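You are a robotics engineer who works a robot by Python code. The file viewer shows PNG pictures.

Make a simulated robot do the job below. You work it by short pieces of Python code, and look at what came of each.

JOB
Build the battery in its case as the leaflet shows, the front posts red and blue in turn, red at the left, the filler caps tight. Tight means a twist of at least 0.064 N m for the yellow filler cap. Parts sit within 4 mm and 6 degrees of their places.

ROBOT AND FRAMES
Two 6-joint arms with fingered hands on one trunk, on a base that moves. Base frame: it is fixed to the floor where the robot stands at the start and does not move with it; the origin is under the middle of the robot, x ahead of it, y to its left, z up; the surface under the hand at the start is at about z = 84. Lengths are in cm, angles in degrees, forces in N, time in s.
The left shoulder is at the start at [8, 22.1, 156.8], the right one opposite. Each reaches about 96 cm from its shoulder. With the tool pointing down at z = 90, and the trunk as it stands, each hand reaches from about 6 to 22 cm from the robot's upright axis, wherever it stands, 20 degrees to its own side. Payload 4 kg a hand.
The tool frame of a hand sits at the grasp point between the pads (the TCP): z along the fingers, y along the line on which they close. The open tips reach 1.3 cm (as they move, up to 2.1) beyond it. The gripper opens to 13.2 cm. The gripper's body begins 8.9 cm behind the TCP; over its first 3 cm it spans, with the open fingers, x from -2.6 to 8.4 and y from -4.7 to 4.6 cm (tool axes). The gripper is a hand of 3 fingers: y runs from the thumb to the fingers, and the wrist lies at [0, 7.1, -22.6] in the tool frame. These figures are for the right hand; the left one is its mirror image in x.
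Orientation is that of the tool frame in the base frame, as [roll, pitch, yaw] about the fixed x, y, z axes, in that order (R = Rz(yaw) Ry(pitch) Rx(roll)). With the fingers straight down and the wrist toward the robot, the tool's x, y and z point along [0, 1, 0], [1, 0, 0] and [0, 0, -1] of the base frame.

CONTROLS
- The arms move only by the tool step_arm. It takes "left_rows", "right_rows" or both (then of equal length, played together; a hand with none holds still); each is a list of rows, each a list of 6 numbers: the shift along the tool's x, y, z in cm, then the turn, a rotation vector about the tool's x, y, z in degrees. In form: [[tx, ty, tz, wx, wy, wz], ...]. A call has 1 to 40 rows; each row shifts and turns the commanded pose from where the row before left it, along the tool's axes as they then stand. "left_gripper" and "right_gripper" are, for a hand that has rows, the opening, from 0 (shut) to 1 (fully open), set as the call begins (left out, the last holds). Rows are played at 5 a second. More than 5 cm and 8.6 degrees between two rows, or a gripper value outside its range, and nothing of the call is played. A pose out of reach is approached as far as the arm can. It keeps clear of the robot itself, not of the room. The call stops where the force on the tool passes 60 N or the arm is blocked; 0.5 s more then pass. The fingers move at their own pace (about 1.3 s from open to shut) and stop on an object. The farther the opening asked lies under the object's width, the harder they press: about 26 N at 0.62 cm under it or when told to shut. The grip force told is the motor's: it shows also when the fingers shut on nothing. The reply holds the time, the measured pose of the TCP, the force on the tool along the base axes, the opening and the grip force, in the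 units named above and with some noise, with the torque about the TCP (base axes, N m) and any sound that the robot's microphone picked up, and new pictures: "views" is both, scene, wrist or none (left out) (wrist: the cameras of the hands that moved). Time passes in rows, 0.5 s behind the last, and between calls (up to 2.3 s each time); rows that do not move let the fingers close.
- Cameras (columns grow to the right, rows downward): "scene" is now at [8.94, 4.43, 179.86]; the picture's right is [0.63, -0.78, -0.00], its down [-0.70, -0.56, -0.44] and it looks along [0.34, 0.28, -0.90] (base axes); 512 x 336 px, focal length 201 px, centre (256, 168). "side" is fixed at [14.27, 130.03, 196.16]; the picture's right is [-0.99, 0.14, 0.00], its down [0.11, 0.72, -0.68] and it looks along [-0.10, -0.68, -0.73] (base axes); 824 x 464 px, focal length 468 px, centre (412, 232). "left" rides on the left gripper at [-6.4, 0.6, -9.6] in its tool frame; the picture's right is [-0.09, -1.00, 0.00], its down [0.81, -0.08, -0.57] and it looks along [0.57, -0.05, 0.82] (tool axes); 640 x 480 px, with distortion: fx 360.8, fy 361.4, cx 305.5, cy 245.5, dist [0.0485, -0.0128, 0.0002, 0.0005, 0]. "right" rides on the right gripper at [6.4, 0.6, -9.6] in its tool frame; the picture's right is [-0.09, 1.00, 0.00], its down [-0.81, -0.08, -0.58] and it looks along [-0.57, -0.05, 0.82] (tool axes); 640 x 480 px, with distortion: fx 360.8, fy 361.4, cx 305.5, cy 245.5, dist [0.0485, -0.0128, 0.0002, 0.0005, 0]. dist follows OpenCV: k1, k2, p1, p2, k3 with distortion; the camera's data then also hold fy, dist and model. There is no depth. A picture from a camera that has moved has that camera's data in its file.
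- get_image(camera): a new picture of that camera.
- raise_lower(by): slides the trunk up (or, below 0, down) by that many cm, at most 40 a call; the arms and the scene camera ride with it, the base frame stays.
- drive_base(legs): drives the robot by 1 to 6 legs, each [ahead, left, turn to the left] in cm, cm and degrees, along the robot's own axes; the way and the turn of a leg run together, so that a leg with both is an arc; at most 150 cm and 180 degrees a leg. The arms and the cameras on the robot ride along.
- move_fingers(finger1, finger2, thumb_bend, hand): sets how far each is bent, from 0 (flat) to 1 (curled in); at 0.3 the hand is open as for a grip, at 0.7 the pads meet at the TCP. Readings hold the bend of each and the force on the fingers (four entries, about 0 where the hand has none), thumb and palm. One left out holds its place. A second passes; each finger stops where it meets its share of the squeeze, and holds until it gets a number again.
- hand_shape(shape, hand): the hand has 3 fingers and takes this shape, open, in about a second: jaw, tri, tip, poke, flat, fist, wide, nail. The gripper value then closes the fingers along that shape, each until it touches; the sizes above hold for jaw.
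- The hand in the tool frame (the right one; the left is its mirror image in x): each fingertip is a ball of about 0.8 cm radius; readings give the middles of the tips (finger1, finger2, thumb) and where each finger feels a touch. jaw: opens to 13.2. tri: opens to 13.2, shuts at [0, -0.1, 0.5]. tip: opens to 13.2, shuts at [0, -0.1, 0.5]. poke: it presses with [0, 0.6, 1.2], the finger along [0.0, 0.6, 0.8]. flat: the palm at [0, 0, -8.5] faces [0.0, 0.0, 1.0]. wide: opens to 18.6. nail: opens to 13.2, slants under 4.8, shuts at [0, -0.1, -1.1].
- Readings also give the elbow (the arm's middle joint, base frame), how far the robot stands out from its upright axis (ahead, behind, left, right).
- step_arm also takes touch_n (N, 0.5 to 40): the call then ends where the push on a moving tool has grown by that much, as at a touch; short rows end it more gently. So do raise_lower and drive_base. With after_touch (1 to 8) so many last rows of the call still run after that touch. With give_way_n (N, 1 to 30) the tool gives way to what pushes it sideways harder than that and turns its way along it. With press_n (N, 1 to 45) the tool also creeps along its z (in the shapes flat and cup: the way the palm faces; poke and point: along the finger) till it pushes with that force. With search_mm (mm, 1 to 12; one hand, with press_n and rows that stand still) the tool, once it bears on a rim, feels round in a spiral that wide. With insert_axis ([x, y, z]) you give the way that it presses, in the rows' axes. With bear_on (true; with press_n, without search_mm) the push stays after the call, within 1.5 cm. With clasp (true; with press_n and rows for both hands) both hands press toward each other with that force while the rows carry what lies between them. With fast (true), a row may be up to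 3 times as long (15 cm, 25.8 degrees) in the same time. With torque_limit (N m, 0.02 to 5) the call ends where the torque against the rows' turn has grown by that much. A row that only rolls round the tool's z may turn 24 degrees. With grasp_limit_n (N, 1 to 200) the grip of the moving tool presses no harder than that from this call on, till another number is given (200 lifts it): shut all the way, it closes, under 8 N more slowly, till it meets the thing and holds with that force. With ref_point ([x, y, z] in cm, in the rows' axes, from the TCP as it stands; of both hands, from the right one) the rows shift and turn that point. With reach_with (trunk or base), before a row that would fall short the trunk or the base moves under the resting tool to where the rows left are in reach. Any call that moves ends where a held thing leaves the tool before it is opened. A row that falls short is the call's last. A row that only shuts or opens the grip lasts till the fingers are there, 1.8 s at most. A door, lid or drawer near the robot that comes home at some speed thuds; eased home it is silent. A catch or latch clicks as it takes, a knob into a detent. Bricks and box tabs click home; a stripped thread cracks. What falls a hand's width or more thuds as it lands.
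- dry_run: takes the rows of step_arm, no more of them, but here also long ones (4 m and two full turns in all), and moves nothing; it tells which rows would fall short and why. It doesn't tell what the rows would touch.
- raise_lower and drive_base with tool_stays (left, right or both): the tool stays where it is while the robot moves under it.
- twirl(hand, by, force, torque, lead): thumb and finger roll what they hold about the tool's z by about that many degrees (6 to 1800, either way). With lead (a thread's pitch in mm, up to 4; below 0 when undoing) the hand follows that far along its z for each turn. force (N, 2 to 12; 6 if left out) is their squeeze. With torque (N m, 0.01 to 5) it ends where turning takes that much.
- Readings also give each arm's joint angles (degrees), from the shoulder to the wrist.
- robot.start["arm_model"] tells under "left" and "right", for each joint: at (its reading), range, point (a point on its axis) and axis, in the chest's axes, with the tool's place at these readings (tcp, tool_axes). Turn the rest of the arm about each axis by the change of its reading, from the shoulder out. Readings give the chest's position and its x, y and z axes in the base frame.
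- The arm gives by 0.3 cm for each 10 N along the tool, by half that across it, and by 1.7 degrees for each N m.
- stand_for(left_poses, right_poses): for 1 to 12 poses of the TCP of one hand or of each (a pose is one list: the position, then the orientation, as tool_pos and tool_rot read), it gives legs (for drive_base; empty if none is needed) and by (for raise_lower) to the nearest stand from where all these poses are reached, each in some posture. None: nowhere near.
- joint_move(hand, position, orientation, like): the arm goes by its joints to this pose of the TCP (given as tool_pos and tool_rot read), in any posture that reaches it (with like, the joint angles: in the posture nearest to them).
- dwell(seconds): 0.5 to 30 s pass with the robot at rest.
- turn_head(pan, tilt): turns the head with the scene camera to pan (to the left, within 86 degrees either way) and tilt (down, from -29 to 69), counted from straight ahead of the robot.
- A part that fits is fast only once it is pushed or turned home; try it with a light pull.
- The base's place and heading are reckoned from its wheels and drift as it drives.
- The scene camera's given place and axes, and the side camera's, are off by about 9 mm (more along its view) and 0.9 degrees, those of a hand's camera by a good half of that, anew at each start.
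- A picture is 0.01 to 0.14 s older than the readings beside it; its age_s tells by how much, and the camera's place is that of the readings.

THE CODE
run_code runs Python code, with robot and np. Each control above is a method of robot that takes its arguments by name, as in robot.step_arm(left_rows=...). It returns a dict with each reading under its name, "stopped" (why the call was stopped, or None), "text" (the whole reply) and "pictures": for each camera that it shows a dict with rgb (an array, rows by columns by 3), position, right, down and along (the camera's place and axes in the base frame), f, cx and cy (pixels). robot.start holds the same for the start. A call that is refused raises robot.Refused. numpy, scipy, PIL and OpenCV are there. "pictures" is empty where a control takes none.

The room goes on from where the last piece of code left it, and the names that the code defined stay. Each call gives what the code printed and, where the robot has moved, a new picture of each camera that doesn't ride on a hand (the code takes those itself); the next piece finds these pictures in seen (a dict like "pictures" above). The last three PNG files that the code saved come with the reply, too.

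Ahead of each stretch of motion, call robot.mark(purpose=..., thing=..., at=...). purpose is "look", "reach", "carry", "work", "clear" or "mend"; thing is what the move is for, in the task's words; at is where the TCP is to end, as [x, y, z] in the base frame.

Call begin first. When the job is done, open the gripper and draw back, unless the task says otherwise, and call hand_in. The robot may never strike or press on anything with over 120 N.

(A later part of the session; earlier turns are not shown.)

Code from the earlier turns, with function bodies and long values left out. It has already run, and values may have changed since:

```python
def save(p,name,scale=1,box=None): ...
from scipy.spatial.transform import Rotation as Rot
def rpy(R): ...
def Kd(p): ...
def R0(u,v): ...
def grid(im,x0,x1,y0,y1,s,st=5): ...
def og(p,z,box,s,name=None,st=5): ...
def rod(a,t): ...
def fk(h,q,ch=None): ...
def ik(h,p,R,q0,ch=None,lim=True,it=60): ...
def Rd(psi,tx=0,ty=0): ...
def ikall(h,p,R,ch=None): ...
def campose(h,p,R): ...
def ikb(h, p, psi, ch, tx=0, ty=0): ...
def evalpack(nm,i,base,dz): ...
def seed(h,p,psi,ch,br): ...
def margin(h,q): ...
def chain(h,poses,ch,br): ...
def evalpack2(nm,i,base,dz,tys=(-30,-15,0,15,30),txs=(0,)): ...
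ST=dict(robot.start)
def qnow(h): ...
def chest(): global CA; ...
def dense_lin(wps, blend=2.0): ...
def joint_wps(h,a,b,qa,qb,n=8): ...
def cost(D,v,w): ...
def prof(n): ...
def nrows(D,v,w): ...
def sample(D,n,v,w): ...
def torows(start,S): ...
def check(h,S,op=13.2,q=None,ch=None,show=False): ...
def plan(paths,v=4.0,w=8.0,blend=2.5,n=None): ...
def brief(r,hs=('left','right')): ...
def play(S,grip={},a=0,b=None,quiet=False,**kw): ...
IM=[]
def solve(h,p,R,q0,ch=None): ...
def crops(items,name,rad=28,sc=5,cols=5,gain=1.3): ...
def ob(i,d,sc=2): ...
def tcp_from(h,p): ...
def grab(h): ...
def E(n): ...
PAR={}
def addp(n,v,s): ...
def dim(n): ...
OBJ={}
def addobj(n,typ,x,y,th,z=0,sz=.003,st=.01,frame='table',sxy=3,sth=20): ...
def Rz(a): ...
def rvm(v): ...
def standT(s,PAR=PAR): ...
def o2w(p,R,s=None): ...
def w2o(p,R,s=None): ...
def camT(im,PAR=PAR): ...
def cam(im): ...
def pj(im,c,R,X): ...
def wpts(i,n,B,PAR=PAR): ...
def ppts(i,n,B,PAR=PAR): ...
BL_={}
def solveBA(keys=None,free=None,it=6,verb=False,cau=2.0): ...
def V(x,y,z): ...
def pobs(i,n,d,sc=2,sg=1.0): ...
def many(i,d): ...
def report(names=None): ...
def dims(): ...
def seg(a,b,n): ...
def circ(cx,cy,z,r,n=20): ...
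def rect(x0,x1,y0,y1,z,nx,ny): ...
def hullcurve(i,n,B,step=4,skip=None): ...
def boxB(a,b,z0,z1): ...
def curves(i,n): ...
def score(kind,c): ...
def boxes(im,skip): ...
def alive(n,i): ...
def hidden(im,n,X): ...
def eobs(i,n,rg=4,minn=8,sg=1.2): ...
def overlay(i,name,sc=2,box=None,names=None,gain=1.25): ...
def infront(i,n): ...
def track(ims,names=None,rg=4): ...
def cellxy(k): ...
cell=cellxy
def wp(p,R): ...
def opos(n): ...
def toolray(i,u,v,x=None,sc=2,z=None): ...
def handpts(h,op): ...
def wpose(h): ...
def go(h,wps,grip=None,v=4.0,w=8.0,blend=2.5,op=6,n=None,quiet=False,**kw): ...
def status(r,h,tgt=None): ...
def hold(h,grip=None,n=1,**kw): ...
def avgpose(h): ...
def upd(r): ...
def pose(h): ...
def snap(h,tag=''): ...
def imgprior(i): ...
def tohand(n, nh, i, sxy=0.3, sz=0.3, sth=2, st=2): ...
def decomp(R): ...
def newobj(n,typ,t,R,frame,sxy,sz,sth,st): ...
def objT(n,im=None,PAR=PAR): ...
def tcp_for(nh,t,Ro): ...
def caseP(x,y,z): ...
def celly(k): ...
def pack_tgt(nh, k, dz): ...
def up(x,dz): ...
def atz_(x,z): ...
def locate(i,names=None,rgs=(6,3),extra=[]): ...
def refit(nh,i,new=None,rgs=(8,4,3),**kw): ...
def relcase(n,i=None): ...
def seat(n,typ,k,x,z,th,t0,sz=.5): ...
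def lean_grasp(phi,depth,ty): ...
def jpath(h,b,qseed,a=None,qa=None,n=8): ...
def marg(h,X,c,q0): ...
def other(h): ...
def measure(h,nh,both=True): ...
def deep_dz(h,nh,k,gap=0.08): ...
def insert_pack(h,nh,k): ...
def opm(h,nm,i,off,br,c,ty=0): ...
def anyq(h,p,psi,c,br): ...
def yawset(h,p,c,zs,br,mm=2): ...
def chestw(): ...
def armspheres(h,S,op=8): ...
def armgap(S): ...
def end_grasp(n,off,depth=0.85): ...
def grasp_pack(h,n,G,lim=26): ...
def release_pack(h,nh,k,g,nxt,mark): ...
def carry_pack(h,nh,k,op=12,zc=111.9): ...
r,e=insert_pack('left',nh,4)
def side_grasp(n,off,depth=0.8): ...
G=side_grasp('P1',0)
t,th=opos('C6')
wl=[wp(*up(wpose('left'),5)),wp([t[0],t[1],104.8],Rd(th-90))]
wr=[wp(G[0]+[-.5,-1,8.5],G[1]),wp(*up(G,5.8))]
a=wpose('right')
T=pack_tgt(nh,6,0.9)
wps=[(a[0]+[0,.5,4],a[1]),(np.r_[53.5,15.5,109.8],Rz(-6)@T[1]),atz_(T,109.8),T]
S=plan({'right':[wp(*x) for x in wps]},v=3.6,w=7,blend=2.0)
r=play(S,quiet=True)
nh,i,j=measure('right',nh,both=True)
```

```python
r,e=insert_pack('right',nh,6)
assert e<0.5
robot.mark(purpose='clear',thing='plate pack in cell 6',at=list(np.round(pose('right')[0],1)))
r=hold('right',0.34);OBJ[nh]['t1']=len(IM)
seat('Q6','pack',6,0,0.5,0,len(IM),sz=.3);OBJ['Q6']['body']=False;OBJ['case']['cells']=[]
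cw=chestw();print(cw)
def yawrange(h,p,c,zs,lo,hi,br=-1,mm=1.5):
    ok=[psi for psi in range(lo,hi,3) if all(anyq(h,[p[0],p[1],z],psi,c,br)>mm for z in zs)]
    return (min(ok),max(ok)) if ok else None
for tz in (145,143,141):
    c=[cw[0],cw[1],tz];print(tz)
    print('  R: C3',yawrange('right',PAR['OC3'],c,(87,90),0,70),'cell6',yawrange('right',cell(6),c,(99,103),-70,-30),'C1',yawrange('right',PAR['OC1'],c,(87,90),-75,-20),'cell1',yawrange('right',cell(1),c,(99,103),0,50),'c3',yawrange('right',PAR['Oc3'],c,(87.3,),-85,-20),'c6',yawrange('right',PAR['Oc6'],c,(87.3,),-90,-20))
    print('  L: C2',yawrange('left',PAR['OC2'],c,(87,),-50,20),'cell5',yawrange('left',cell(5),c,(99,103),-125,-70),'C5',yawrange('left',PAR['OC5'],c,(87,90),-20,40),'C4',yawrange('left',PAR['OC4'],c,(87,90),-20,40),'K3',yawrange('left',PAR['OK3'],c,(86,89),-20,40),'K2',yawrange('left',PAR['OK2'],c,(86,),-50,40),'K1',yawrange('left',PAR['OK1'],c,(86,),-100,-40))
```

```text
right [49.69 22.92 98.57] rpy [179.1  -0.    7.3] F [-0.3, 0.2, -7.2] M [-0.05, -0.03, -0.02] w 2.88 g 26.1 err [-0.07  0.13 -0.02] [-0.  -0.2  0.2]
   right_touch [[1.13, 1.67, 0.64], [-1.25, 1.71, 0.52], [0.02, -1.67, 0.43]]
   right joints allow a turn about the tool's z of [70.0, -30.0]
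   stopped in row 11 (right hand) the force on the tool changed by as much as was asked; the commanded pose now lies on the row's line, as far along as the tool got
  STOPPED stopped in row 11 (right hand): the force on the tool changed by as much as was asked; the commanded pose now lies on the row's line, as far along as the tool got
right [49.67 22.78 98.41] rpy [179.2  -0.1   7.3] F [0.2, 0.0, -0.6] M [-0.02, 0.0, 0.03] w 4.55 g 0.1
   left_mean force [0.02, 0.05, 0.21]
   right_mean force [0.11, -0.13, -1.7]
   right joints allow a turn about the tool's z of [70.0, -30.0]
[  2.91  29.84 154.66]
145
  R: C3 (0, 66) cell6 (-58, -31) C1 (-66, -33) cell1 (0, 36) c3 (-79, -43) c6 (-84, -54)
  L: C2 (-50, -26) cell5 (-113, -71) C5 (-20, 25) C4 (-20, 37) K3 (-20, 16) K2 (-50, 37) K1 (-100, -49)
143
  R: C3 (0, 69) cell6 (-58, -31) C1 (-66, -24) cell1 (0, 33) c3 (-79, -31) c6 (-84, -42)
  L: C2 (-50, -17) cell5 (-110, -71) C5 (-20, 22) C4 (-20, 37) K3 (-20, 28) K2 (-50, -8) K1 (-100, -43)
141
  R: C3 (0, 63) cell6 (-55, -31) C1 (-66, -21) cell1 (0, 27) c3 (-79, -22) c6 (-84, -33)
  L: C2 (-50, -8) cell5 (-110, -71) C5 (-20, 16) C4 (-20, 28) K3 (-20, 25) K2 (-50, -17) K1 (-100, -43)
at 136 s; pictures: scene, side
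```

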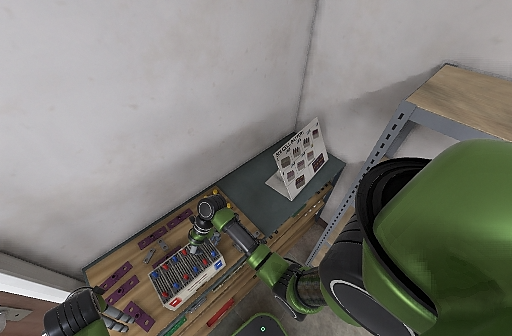

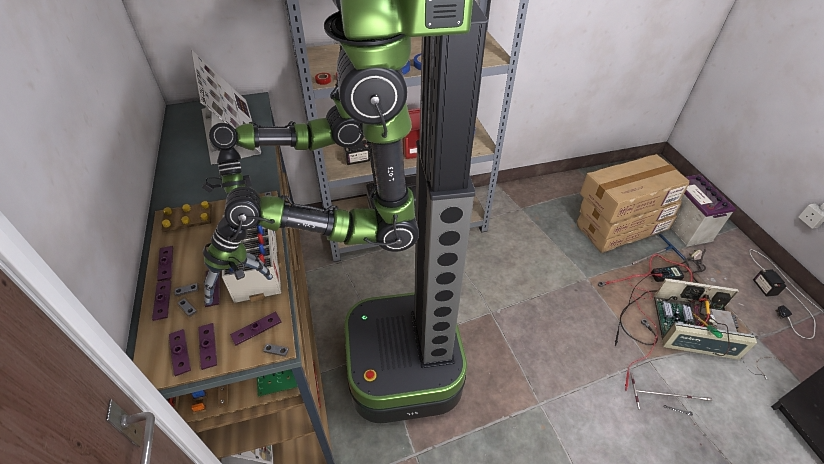

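```python
def casegap(X,rad=0):
    t,R=objT('case');q=(np.atleast_2d(X)-t)@R;d=dim
    def box(lo,hi): return np.linalg.norm(np.maximum(np.maximum(np.array(lo)-q,q-np.array(hi)),0),axis=1)
    g=box([-d('cw'),-d('cl'),0],[d('cw'),d('cl'),d('ch')+TOPX[0]])
    for k in range(1,7):
        for s in(1,-1):
            hd=np.maximum(np.hypot(q[:,0]-s*4.2,q[:,1]-celly(k))-.6,0);g=np.minimum(g,np.hypot(hd,np.maximum(q[:,2]-14.9,0)))
    return (g-rad).min()
TOPX=[0]
def heldpts(nh):
    typ=OBJ[nh]['typ'];v=PAR['O'+nh];Rl=rvm(np.array([v[4],v[5],0]))@Rz(v[3])
    a,b={'cover':(6.6,1.9),'link':(3.1,1.1),'cap':(.7,.7)}[typ]
    L=np.array([[x,y,0] for x in np.linspace(-a,a,12) for y in np.linspace(-b,b,4)]);return (v[:3]+L@Rl.T)*[1,-1,-1]
def clear(h,S,op=4,nh=None):
    H=handpts(h,op);g=[];gh=[]
    for p,R in S:
        p,R=o2w(p,R);g.append(casegap(p+H[:,:3]@R.T,H[:,3]))
        if nh: gh.append(casegap(p+heldpts(nh)@R.T))
    return round(min(g),1),(round(min(gh),1) if nh else None)
def neck_grasp(n,psi,gap=0.0):
    t,th=opos(n);Rg=Rd(psi);return t+[0,0,dim('vt')+.8+.45+gap]-Rg[:,1]*.15,Rg
G=neck_grasp('C3',38)
robot.mark(purpose='reach',thing='cover for cell 6',at=list(np.round(wp(*G)[0],1)))
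a=wpose('right')
S=plan({'right':[wp(*x) for x in [up(a,4.5),(np.r_[57,31,104],Rd(22)),up(G,16.2)]]})
print(check('right',S['right'],op=3.6),clear('right',S['right'][2:]),armgap(S))
print(clear('right',[wp(*up(G,z)) for z in np.arange(0,16,1.)]),check('right',[wp(*up(G,4)),wp(*G)],ch=chest()+[0,0,-12.2],q=np.array([-20,30,70,40,-90,80])))
```

```text
{'margin': np.float64(11.2), 'dq': np.float64(9.8), 'zmin': np.float64(98.7), 'wall': np.float64(12.7), 'q': array([ -25.,   37.,   58.,   40., -102.,   84.])} (np.float64(2.0), None) (np.float64(11.9), np.float64(34.4))
(np.float64(1.5), None) {'margin': np.float64(13.4), 'dq': np.float64(11.8), 'zmin': np.float64(85.8), 'wall': np.float64(12.7), 'q': array([-25.,  37.,  50.,  39., -96.,  79.])}
at 136 s; pictures: none, as the robot has not moved
```

```python
r=play(S,{'right':0.27},quiet=True);status(r,'right',up(G,16.2))
i=snap('right','case');locate(i,[n for n in OBJ if n!='Q6'])
if eobs(i,'Q6',6)>=8: refit('Q6',i,rgs=(6,3));print(*relcase('Q6'))
r=upd(robot.raise_lower(by=-12.2));status(r,'right',up(G,4));status(r,'left');print(ST['chest position'])
i2=snap('right','overC3');j=snap('left','overC6');locate(i2);locate(j)
def refine(n,i): 
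    for rg in (3,2):
        track([i],[n],rg);solveBA([k for k in BL_ if BL_[k][1]==n or BL_[k][0]==i],['O'+n,'I%d'%i],it=2)
    report(['O'+n,'I%d'%i])
refine('C3',i2);print(ST['right_fingertips'])
overlay(i,'a.png',1.5);overlay(i2,'b.png',2)
```

```text
right [ 60.43  39.69 103.31] rpy [-179.8   -0.1   38.1] F [-0.4, 0.9, -0.3] M [0.01, 0.01, -0.03] w 3.51 g 0.1 err [0.07 0.17 0.03] [0.2 0.1 0.1]
   right joints allow a turn about the tool's z of [80.0, -30.0]
OQ6 [49.83 22.72 85.69  7.29  0.21  0.27] +- [0.12 0.13 0.08 0.69 0.52 0.51]
[  0.05 -10.02   0.47] [0.08 0.24 0.24]
right [60.3  39.76 91.21] rpy [-179.8   -0.    38.1] F [-0.1, 0.9, 0.4] M [0.02, 0.0, 0.0] w 3.51 g 0.1 err [-0.06  0.24  0.12] [0.2 0.1 0.1]
left [46.27 55.59 92.65] rpy [-179.9   -0.4  -63.7] F [0.4, -0.3, -0.1] M [0.02, 0.03, 0.0] w 13.20 g 0.1
[2.7, 29.74, 142.45]
OC3 [60.46 39.4   0.   97.33 -0.   -0.  ] +- [0.   0.01 0.   0.07 0.01 0.01]
I47 [-0.    0.01 -0.02  0.01  0.01  0.01] +- [0.01 0.01 0.03 0.08 0.08 0.07]
[[1.18, 2.58, 0.54], [-1.16, 2.53, 0.51], [-0.07, -2.69, 0.44]]
at 141 s; pictures: scene, side, a.png, b.png
```

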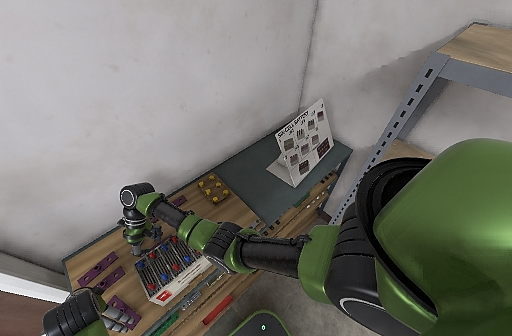

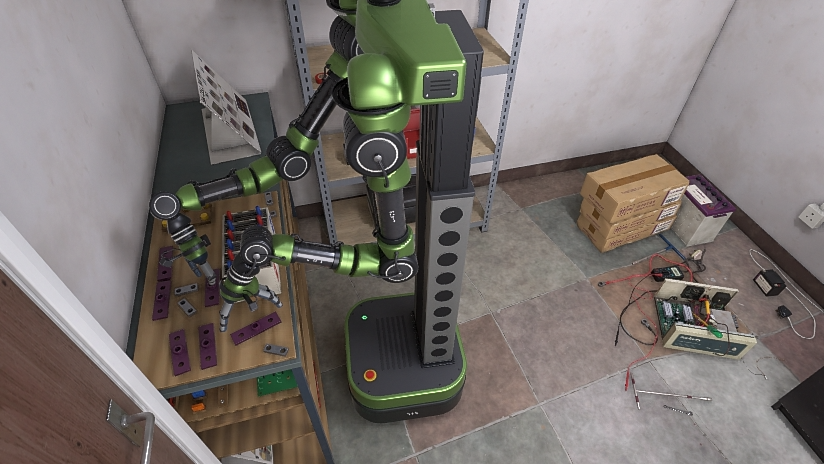

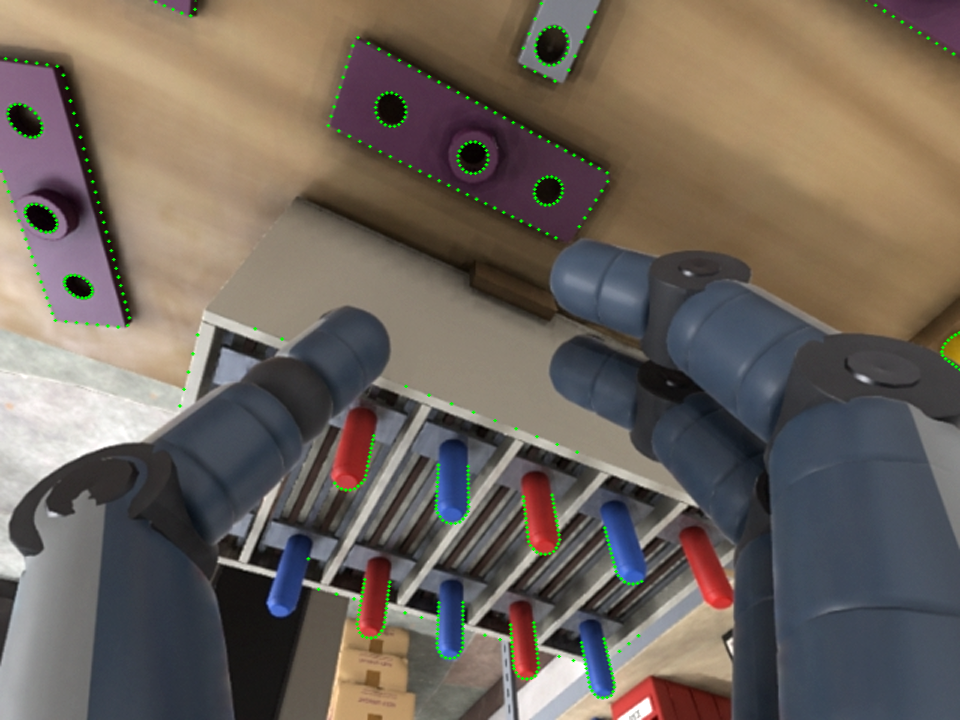

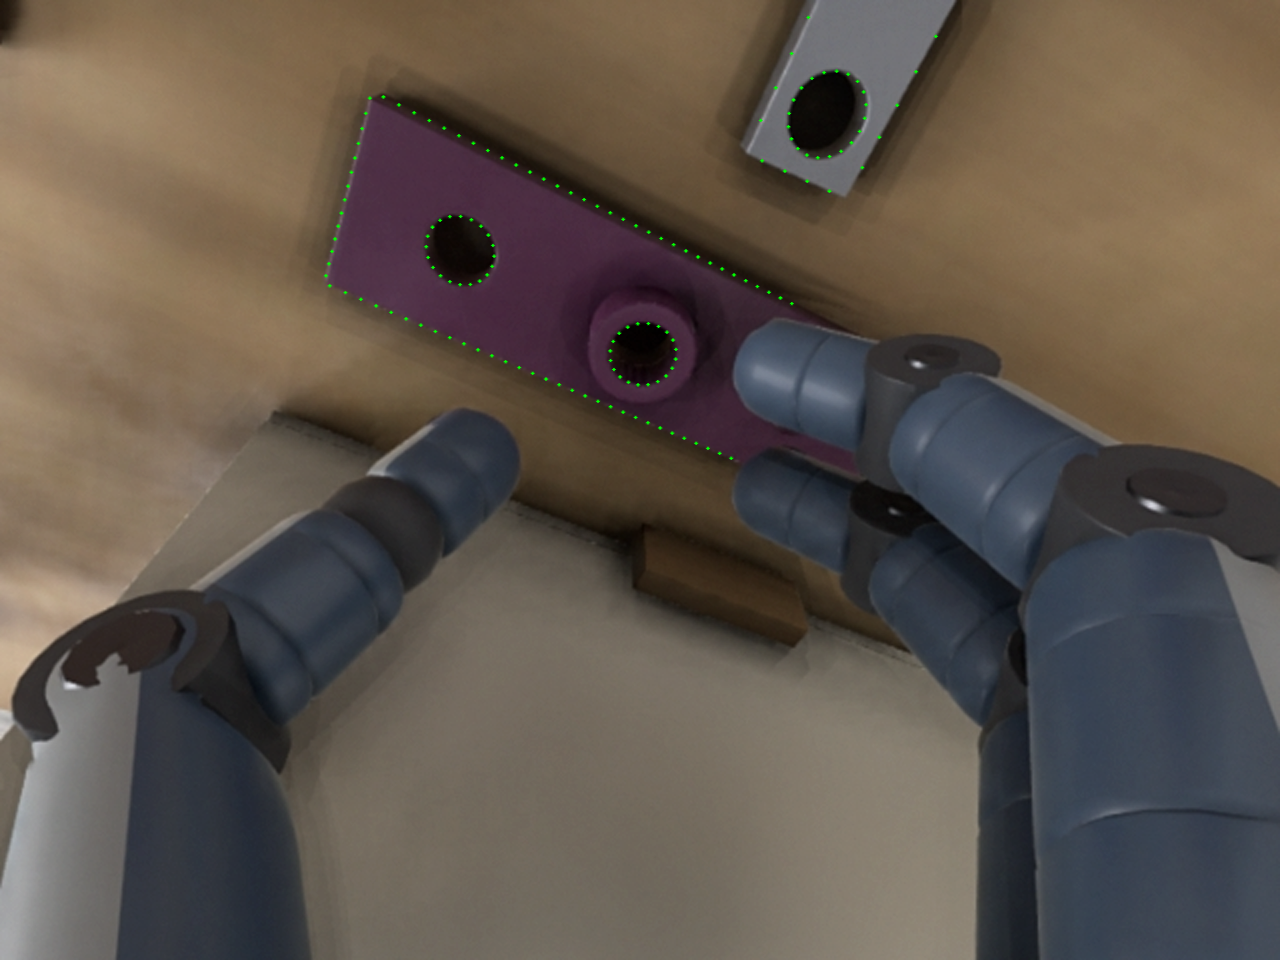

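```python
def descend(h,G,slow=0.7,over=0.1,touch=2,v=1.6,vs=0.3):
    a=wp(*up(G,slow));b=wp(*up(G,-over));S1=plan({h:[a]},v=v)[h];n=int(np.ceil((slow+over)/vs))
    S2=[(a[0]+(b[0]-a[0])*(k+1)/n,b[1]) for k in range(n)]
    r=play({h:S1+S2},quiet=True,touch_n=touch);status(r,h,G);return r
def status(r,h,tgt=None):
    p,R=wpose(h)
    s='%s %s rpy %s F %s M %s w %.2f g %.1f'%(h,np.round(p,2),np.round(rpy(R),1),ST[h+'_wrist_force'],ST[h+'_moment'],ST[h+'_width'],ST[h+'_grip_force'])
    if tgt is not None: s+=' err %s %s'%(np.round(p-tgt[0],2),np.round(Rot.from_matrix(R@tgt[1].T).as_rotvec(degrees=True),1))
    print(s)
    for k in r:
        if k not in robot.start and 'joints allow' not in k and not k.startswith(other(h)) and not k.startswith('stopped'): print('  ',k,r[k])
    if r['stopped']: print('  STOPPED',r['stopped'][:110])
G=neck_grasp('C3',38)
r=descend('right',G);print(ST['right_finger forces'])
r=hold('right',0.0,grasp_limit_n=9);print(ST['right_fingertips'],ST['right_finger forces'])
j=snap('right','heldC3');locate(j,[m for m in OBJ if m!='C3']);tohand('C3','C3h',j,st=3,sth=3);nh=refit('C3h',j,rgs=(8,5,3));t,R=objT(nh,IM[j]);print(t,np.round(decomp(R),2),wpose('right')[0])
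overlay(j,'a.png',2)
```

```text
right [60.56 39.43 87.23] rpy [179.8   0.   38.1] F [0.5, 0.1, -0.6] M [-0.01, 0.03, 0.02] w 3.56 g 0.0 err [ 0.19 -0.09  0.14] [-0.1 -0.1  0.1]
  STOPPED stopped in row 7 (right hand): the force on the tool changed by as much as was asked; the commanded pose now l
[0.1, 0.1, 0.0, 0.0, 0.3, 0.1]
right [60.54 39.42 87.21] rpy [179.8   0.   38.1] F [0.1, 0.2, -0.4] M [0.0, 0.01, -0.03] w 1.37 g 8.5
   right_mean force [-0.09, 0.01, 0.43]
   right_touch [[0.83, 0.92, 0.42], [-0.74, 1.0, 0.54], [-0.05, -0.94, 0.5]]
[[1.15, 1.46, 0.54], [-1.21, 1.44, 0.51], [0.07, -1.51, 0.36]] [4.4, 3.7, 0.0, 0.0, 7.4, 0.0]
OC3h [-0.01 -0.22 -1.99 61.11  0.22  0.61] +- [0.04 0.03 0.08 0.45 0.76 0.7 ]
[60.58 39.25 85.19] [99.23 -0.37  0.5 ] [60.45 39.43 87.18]
at 146 s; pictures: scene, side, a.png
```

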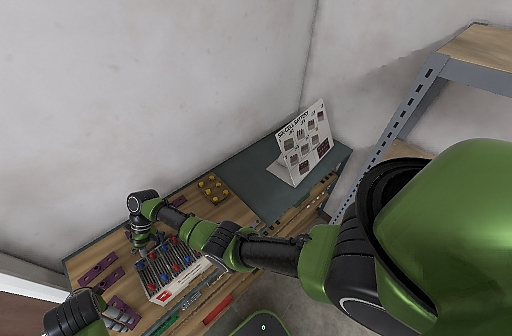

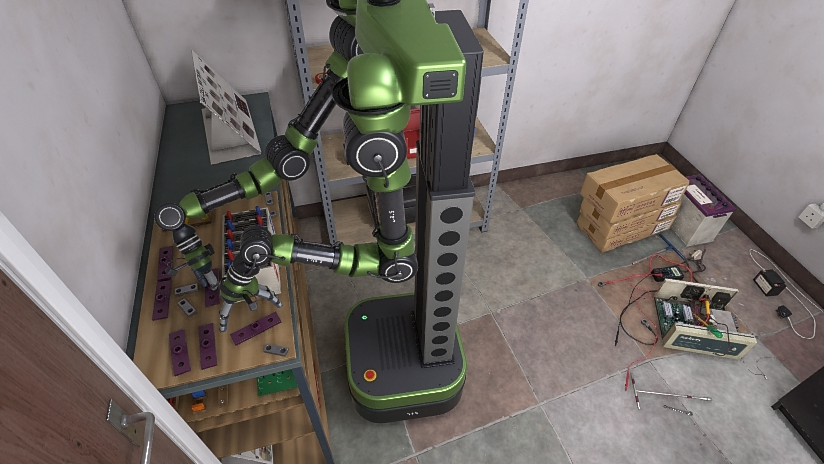

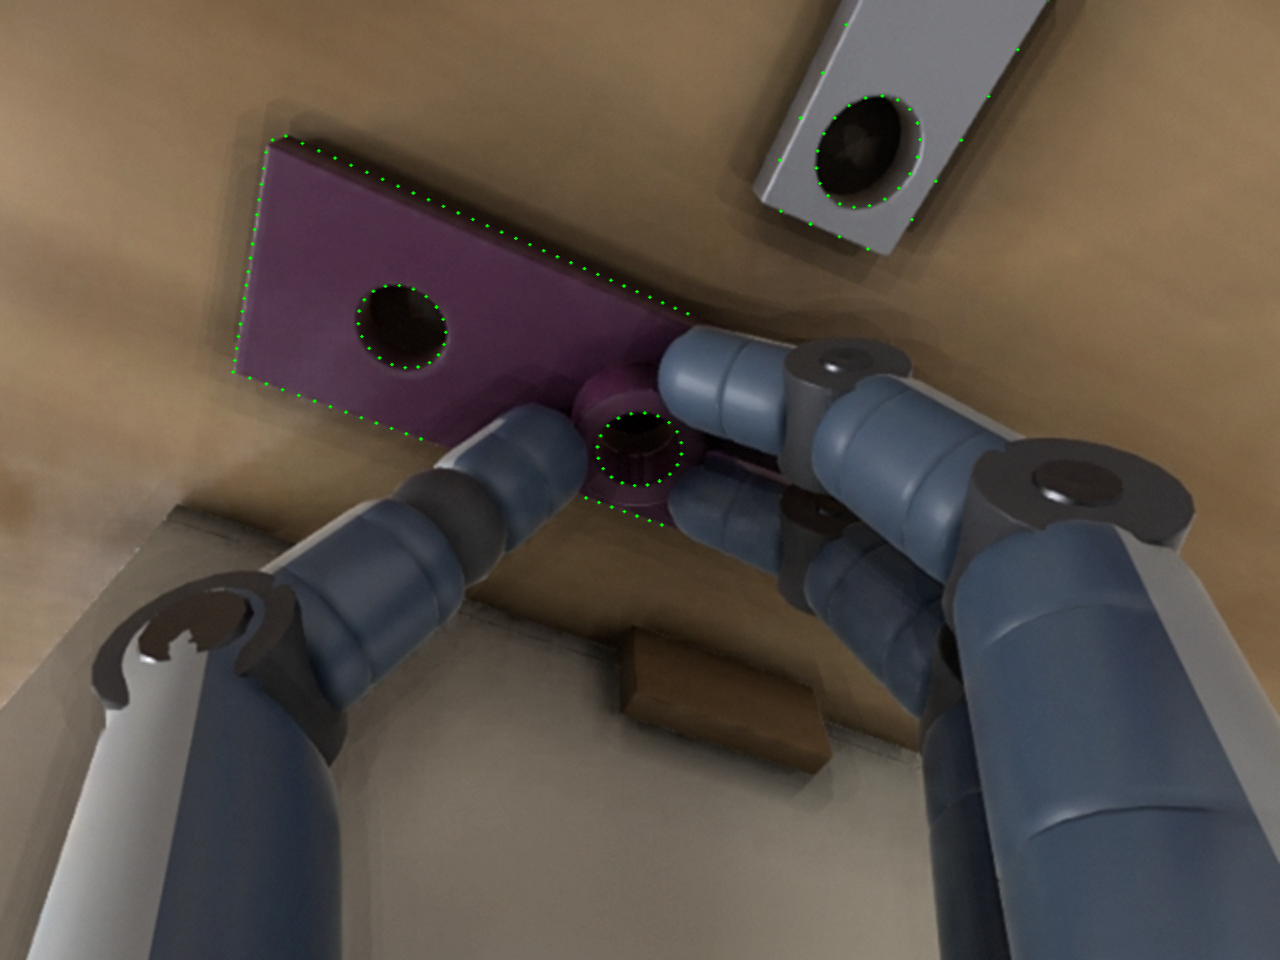

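```python
def cover_tgt(nh,k,dz,psi_near):
    q=PAR['OQ%d'%k];c=caseP(0,celly(k),0);xy=(q[:2]+c[:2])/2
    best=None
    for f in(0,180):
        T=tcp_for(nh,[xy[0],xy[1],dim('z0')+dim('ch')+dz],Rz(PAR['Ocase'][3]+f));d=abs((rpy(T[1])[2]-psi_near+180)%360-180)
        if best is None or d<best[0]: best=(d,T)
    return best[1]
def slerpR(A,B,s): return A@Rot.from_rotvec(Rot.from_matrix(A.T@B).as_rotvec()*s).as_matrix()
def tryplan(h,wps,nh=None,op=3,v=3.8,w=8,blend=2.5,show=False,skip=0):
    S=plan({h:[wp(*x) for x in wps]},v=v,w=w,blend=blend);c=check(h,S[h],op=op,show=show)
    Sd=plan({h:[wp(*x) for x in wps]},v=v,w=w,blend=blend,n=60)[h]
    print(len(S[h]),'rows margin',c['margin'],'wall',c['wall'],'q',c['q'],'case gap (hand, part)',clear(h,Sd[skip:],op,nh),'arms',armgap(S));return S,c
a=wpose('right');T=cover_tgt(nh,6,3.6,-54);print(T[0],rpy(T[1]))
wps=[(a[0]+[.3,0,3],a[1]),(np.r_[63,36,100],slerpR(a[1],T[1],.3)),(np.r_[60,31,104],slerpR(a[1],T[1],.6)),atz_(T,103.8),T]
S,c=tryplan('right',wps,nh,show=True)
```

```text
[ 49.98  22.89 102.82] [179.78  -0.61 -53.89]
[60.3 39.3 88.6] [180.   0.  38.] [-25.  37.  53.  39. -98.  81.] [16.7  2.2 87.3 12.5]
[60.7 38.9 91.3] [180.  -0.  35.] [ -25.   36.   59.   40. -101.   86.] [14.5  5.8 90.  12.5]
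[61.3 38.  94. ] [180.  -0.  27.] [ -24.   35.   66.   41. -101.   95.] [14.4  8.3 92.7 12.6]
[61.9 37.1 96.6] [180.  -0.  20.] [ -22.   34.   72.   40. -100.  103.] [14.7  8.  95.4 12. ]
[62.5 36.1 99.2] [180.  -0.  13.] [ -22.   34.   77.   40. -100.  110.] [15.1  7.8 97.9 11.5]
[ 62.1  34.9 100.8] [180.  -0.   5.] [-21.  32.  83.  38. -99. 118.] [15.8  7.4 99.5 12.1]
[ 61.3  33.6 101.9] [180.  -0.  -2.] [-20.  30.  89.  36. -98. 125.] [ 16.6   7.1 100.6  13.3]
[ 60.5  32.2 102.9] [180.  -0. -10.] [-19.  27.  95.  34. -98. 132.] [ 17.2   6.8 101.6  14.5]
[ 59.6  30.8 103.9] [180.  -0. -17.] [-19.  25. 100.  31. -97. 138.] [ 17.6   6.6 102.6  16.1]
[ 57.7  29.2 104. ] [180.  -0. -24.] [-19.  21. 106.  27. -97. 144.] [ 18.2   6.4 102.7  18.7]
[ 55.7  27.6 103.9] [180.  -0. -32.] [-18.  17. 113.  24. -96. 150.] [ 18.7   6.1 102.6  21.5]
[ 53.7  26.  103.9] [180.  -1. -39.] [-18.  13. 118.  20. -96. 156.] [ 15.8   5.7 102.6  24.4]
[ 51.6  24.3 103.8] [180.  -1. -47.] [-18.  10. 123.  15. -96. 162.] [ 10.3   5.6 102.5  27.3]
[ 50.2  23.2 103.6] [180.  -1. -52.] [-18.   7. 127.  12. -95. 165.] [  6.5   3.7 102.3  28.6]
[ 49.7  22.8 102.8] [180.  -1. -54.] [-18.   5. 127.  11. -94. 167.] [  5.5   1.7 101.5  29. ]
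15 rows margin 5.5 wall 11.5 q [-18.   5. 127.  11. -94. 167.] case gap (hand, part) (np.float64(1.7), np.float64(0.7)) arms (np.float64(12.5), np.float64(37.4))
at 146 s; pictures: none, as the robot has not moved
```

```python
robot.mark(purpose='carry',thing='cover for cell 6',at=list(np.round(wp(*cover_tgt(nh,6,0,-54))[0],1)))
r=play(S,quiet=True);status(r,'right',T)
nh,i,j=measure('right',nh,both=False);print(celly(6),ST['right_finger forces']);report(['I%d'%i])
overlay(i,'a.png',2)
```

```text
right [ 50.02  22.89 102.91] rpy [179.9  -0.6 -54.1] F [-1.0, 0.2, 0.0] M [-0.04, 0.0, 0.02] w 1.37 g 9.0 err [0.04 0.   0.09] [ 0.1 -0.1 -0.2]
   right_touch [[0.9, 0.85, 0.45], [-0.78, 0.9, 0.47], [-0.11, -0.93, 0.5]]
OC3h_6 [ 0.07 -0.3  -1.91 62.27 -0.54 -0.18] +- [0.03 0.02 0.07 0.4  0.77 0.88]
in case: [  0.06 -10.1   15.71] [ 1.07 -0.97  0.17] tips [[1.15, 1.46, 0.54], [-1.21, 1.44, 0.51], [0.07, -1.51, 0.36]]
-9.975973574284323 [4.7, 4.3, 0.1, 0.0, 7.7, 0.0]
I50 [ 0.03  0.01 -0.07 -0.01 -0.01  0.12] +- [0.01 0.02 0.02 0.04 0.04 0.04]
at 150 s; pictures: scene, side, a.png
```

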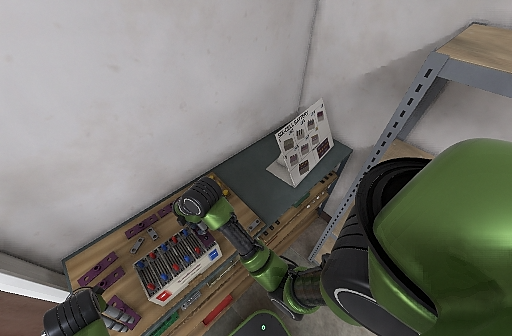

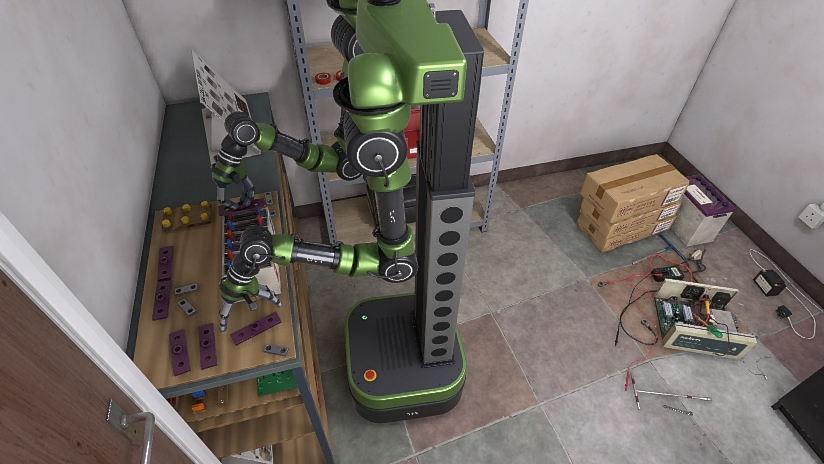

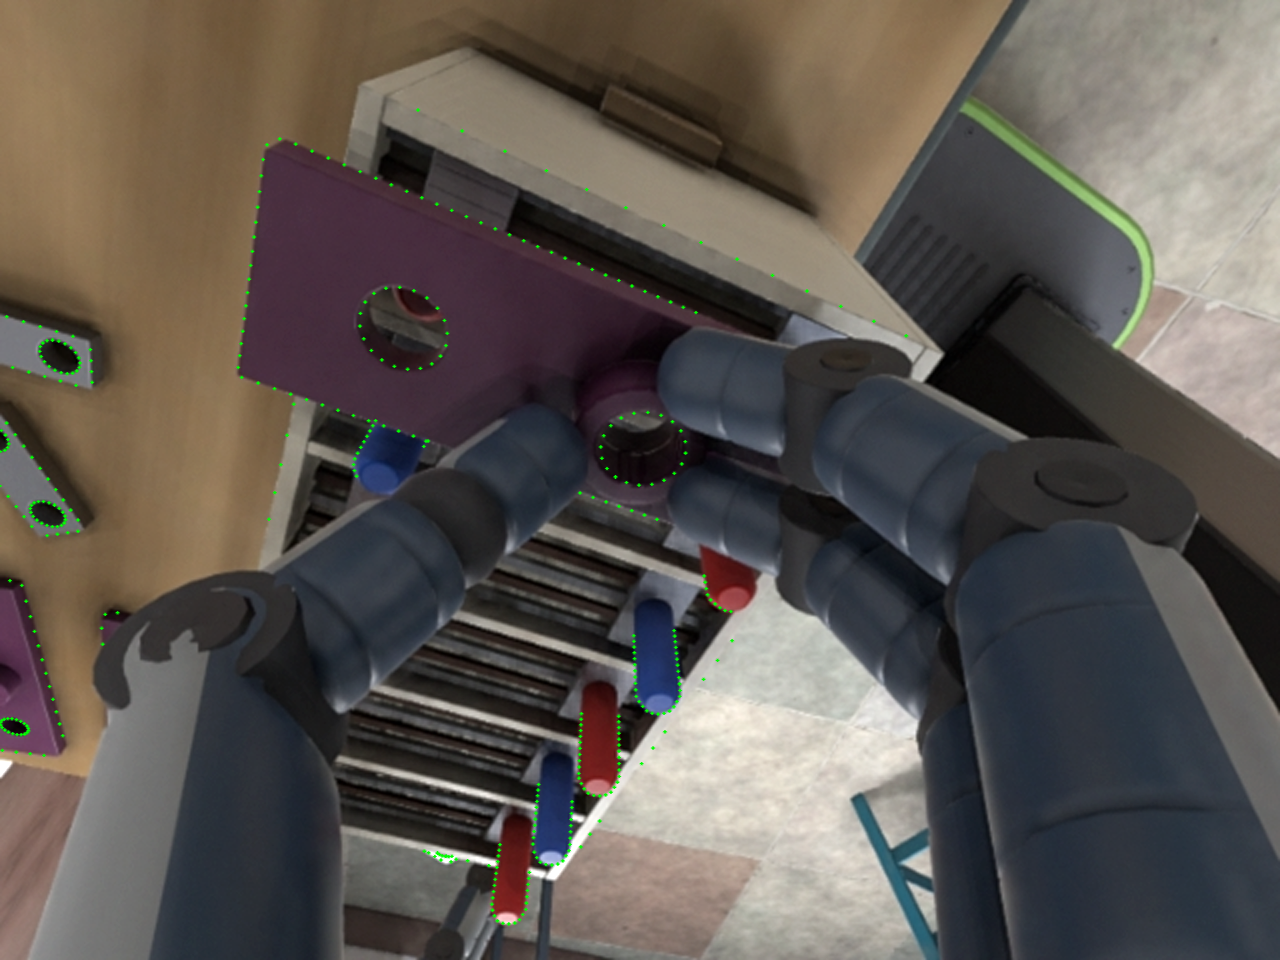

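```python
PAR['O'+nh][:]=(PAR['O'+nh]+PAR['OC3h'])/2
def lower_on(h,tg,z1,z2,z3,touch=2.5):
    # tg(dz): pose; slow between z1 and z2 (entry), then on to z3
    S1=plan({h:[wp(*tg(z1))]},v=0.6)[h]
    zs=list(np.arange(z1-.35,z2,-.35))+list(np.linspace(z2,z3,max(2,int(np.ceil((z2-z3)/.5))+1)))
    r=play({h:S1+[wp(*tg(z)) for z in zs]},quiet=True,touch_n=touch);status(r,h,tg(z3));return r,wpose(h)[0][2]-tg(z3)[0][2]
r,e=lower_on('right',lambda z:cover_tgt(nh,6,z,-54),3.3,2.2,0.45)
nh,i,j=measure('right',nh,both=False);print(ST['right_finger forces'])
overlay(i,'a.png',2)
```

```text
right [49.93 23.   99.68] rpy [179.7  -0.1 -54.6] F [-0.1, -0.9, -0.7] M [0.01, 0.02, -0.03] w 1.40 g 8.8 err [-0.06  0.08  0.04] [-0.2  0.5 -0.1]
   right_touch [[0.8, 0.94, 0.51], [-0.65, 1.01, 0.53], [-0.13, -1.0, 0.43]]
OC3h_7 [ 0.1  -0.29 -1.9  62.01 -1.16 -0.6 ] +- [0.03 0.02 0.07 0.39 0.75 0.78]
in case: [  0.01 -10.06  12.56] [ 0.28 -1.3   0.98] tips [[1.15, 1.46, 0.54], [-1.21, 1.44, 0.51], [0.07, -1.51, 0.36]]
[5.1, 4.9, 0.1, 0.0, 7.8, 0.0]
at 152 s; pictures: scene, side, a.png
```

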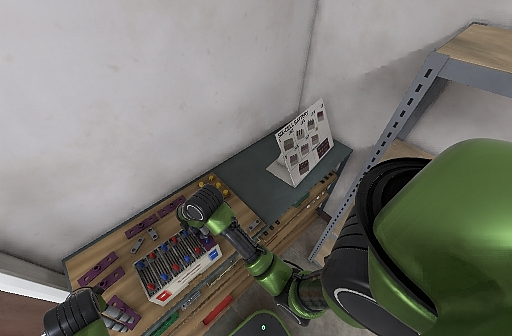

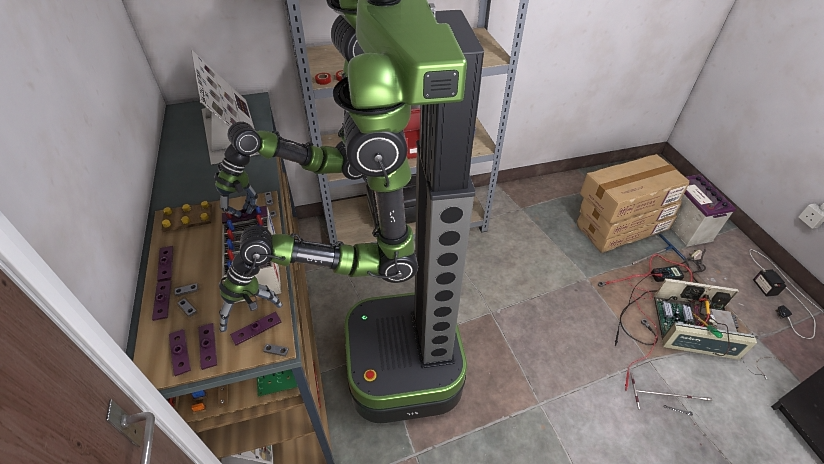

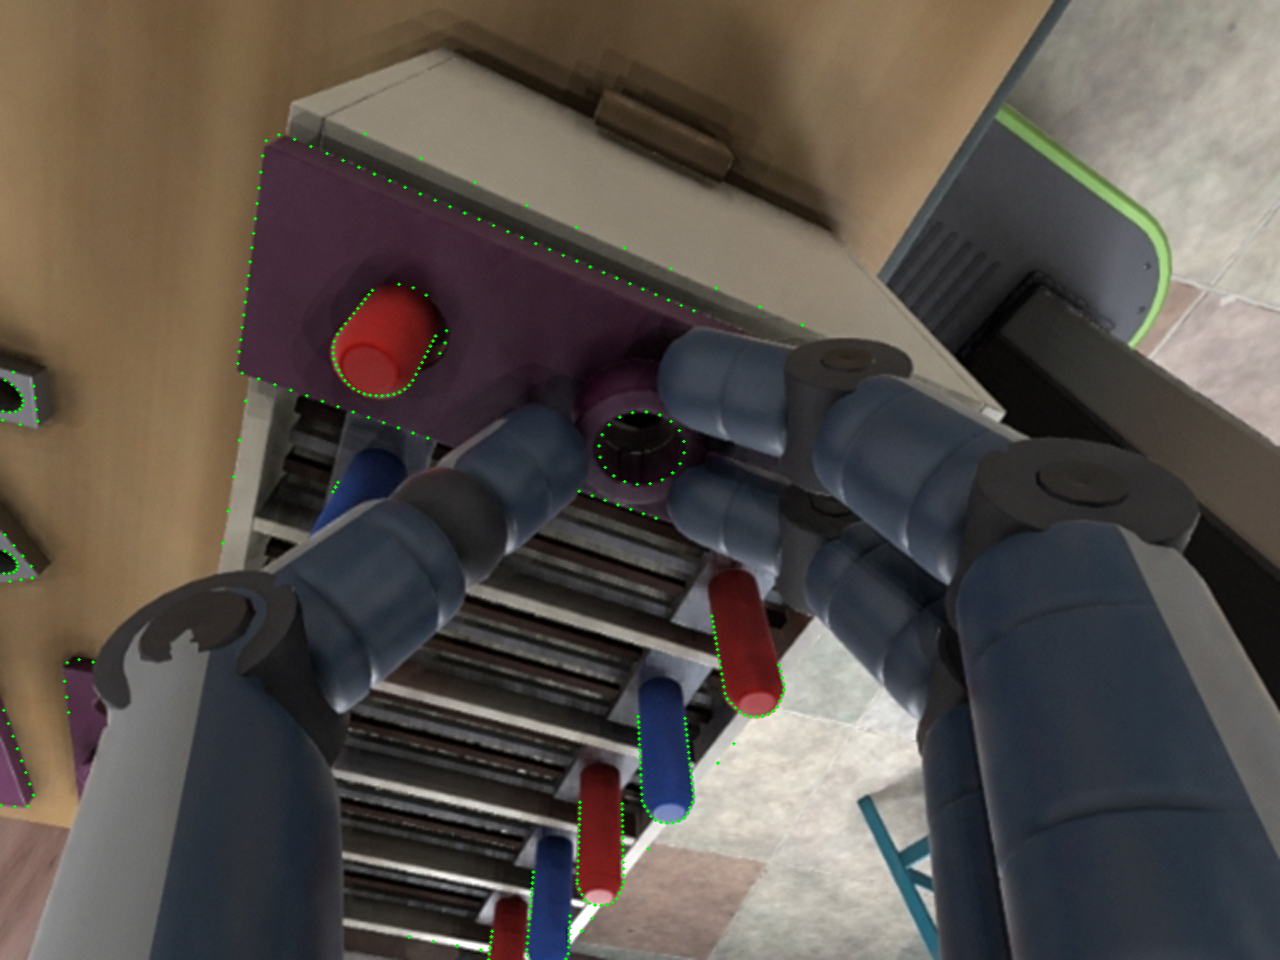

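```python
a=wpose('right')
r=go('right',[up(a,-0.7)],v=0.25,op=2,touch_n=3);print(ST['right_finger forces'])
robot.mark(purpose='clear',thing='cover on cell 6',at=list(np.round(pose('right')[0]+[0,0,4],1)))
r=hold('right',0.17);OBJ[nh]['t1']=len(IM)
r=go('right',[up(wpose('right'),4)],op=2.3)
i=snap('right','seated')
def seat_cover(k,i):
    V_='V%d'%k;seat(V_,'cover',k,0,dim('ch'),0,i,sz=.3);OBJ[V_]['holes']=False;OBJ['Q%d'%k]['vis']=2.0;return V_
V_=seat_cover(6,i);locate(i,[n for n in OBJ if n!=V_]);refit(V_,i,rgs=(6,3));print(*relcase(V_))
overlay(i,'a.png',2)
```

```text
right [50.02 22.9  99.48] rpy [179.5  -0.1 -54.6] F [1.9, -0.6, 0.4] M [0.0, 0.02, 0.02] w 1.37 g 8.8 err [ 0.04 -0.04  0.5 ] [-0.1  0.1 -0.1]
   right_touch [[0.81, 0.89, 0.5], [-0.68, 1.01, 0.45], [-0.04, -0.87, 0.52]]
  STOPPED stopped in row 4 (right hand): the force on the tool changed by as much as was asked; the commanded pose now l
[4.7, 7.0, 0.0, 0.0, 8.9, 0.0]
right [50.   22.99 99.51] rpy [179.5  -0.1 -54.5] F [3.4, 0.5, 1.1] M [-0.07, 0.09, 0.05] w 2.07 g 0.0
   right_mean force [2.43, 0.3, 0.74]
   right_touch [None, [-1.58, 3.8, -0.5], None]
right [ 49.83  22.92 103.4 ] rpy [179.7  -0.2 -54.6] F [0.4, -0.1, 0.0] M [-0.03, 0.0, 0.04] w 2.26 g 0.0 err [-0.17 -0.07 -0.11] [ 0.  -0.1 -0.1]
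OV6 [49.96 22.73 97.49  7.35  0.09  0.21] +- [0.02 0.02 0.07 0.22 0.52 0.51]
[  0.19 -10.03  12.27] [0.14 0.12 0.2 ]
at 156 s; pictures: scene, side, a.png
```

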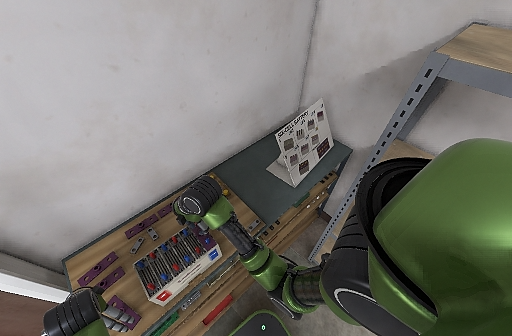

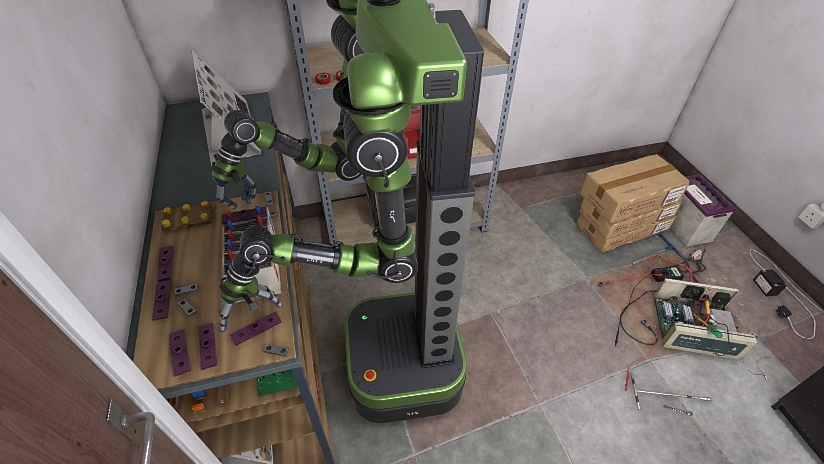

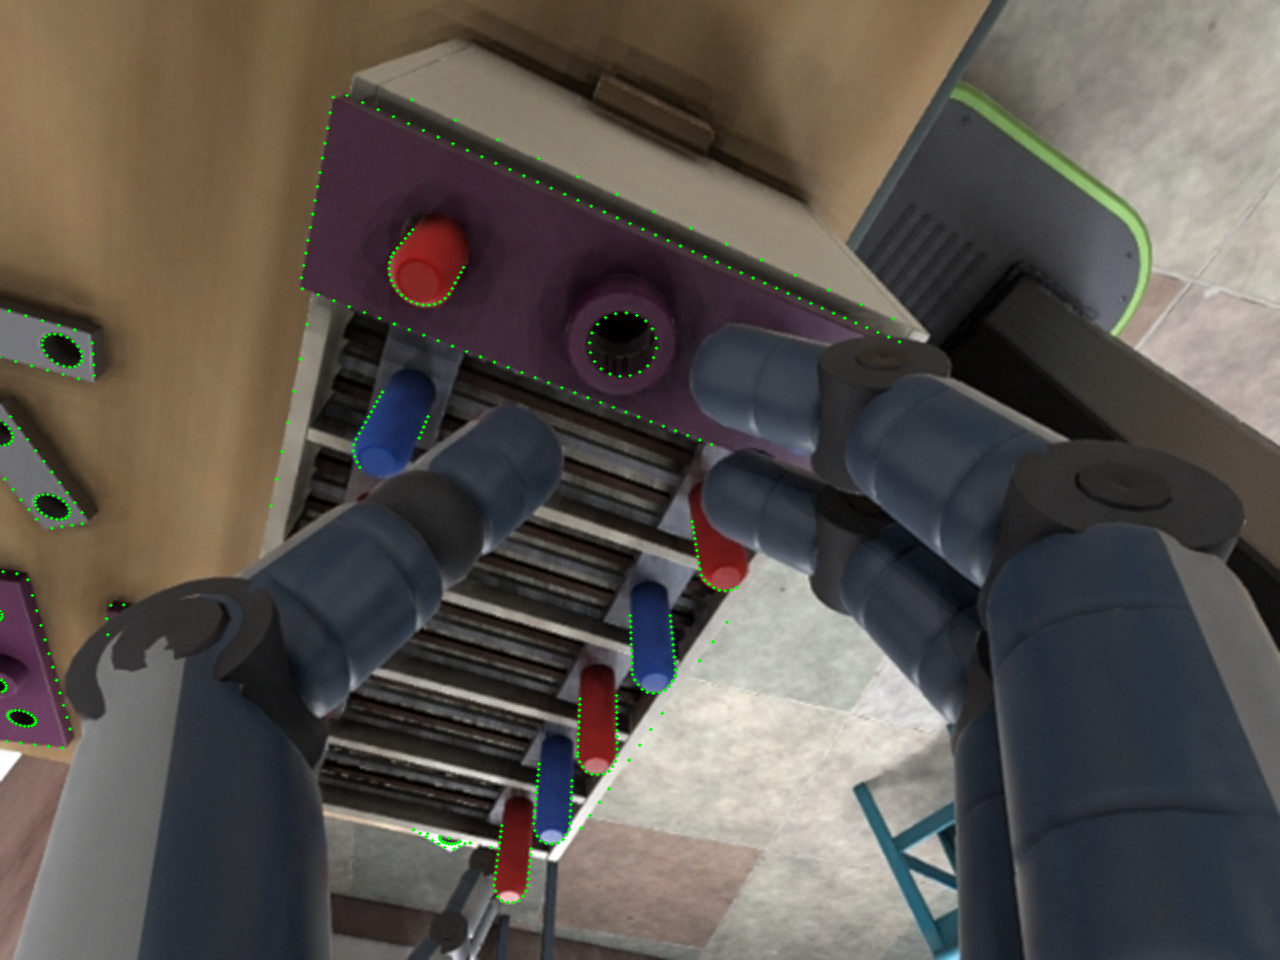

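```python
acc=np.mean([robot.get_image(camera='right')['pictures']['right']['rgb'].astype('f') for _ in range(4)],0)
g=(255*(acc/255)**.65).astype('uint8')
save(g,'a.png',5,(130,10,370,200))
j=snap('left','watch');locate(j);overlay(j,'b.png',2)
save((255*(IM[50]['rgb']/255)**.65).astype('uint8'),'c.png',5,(110,40,370,220))
```

```text
at 156 s; pictures: a.png, b.png, c.png
```

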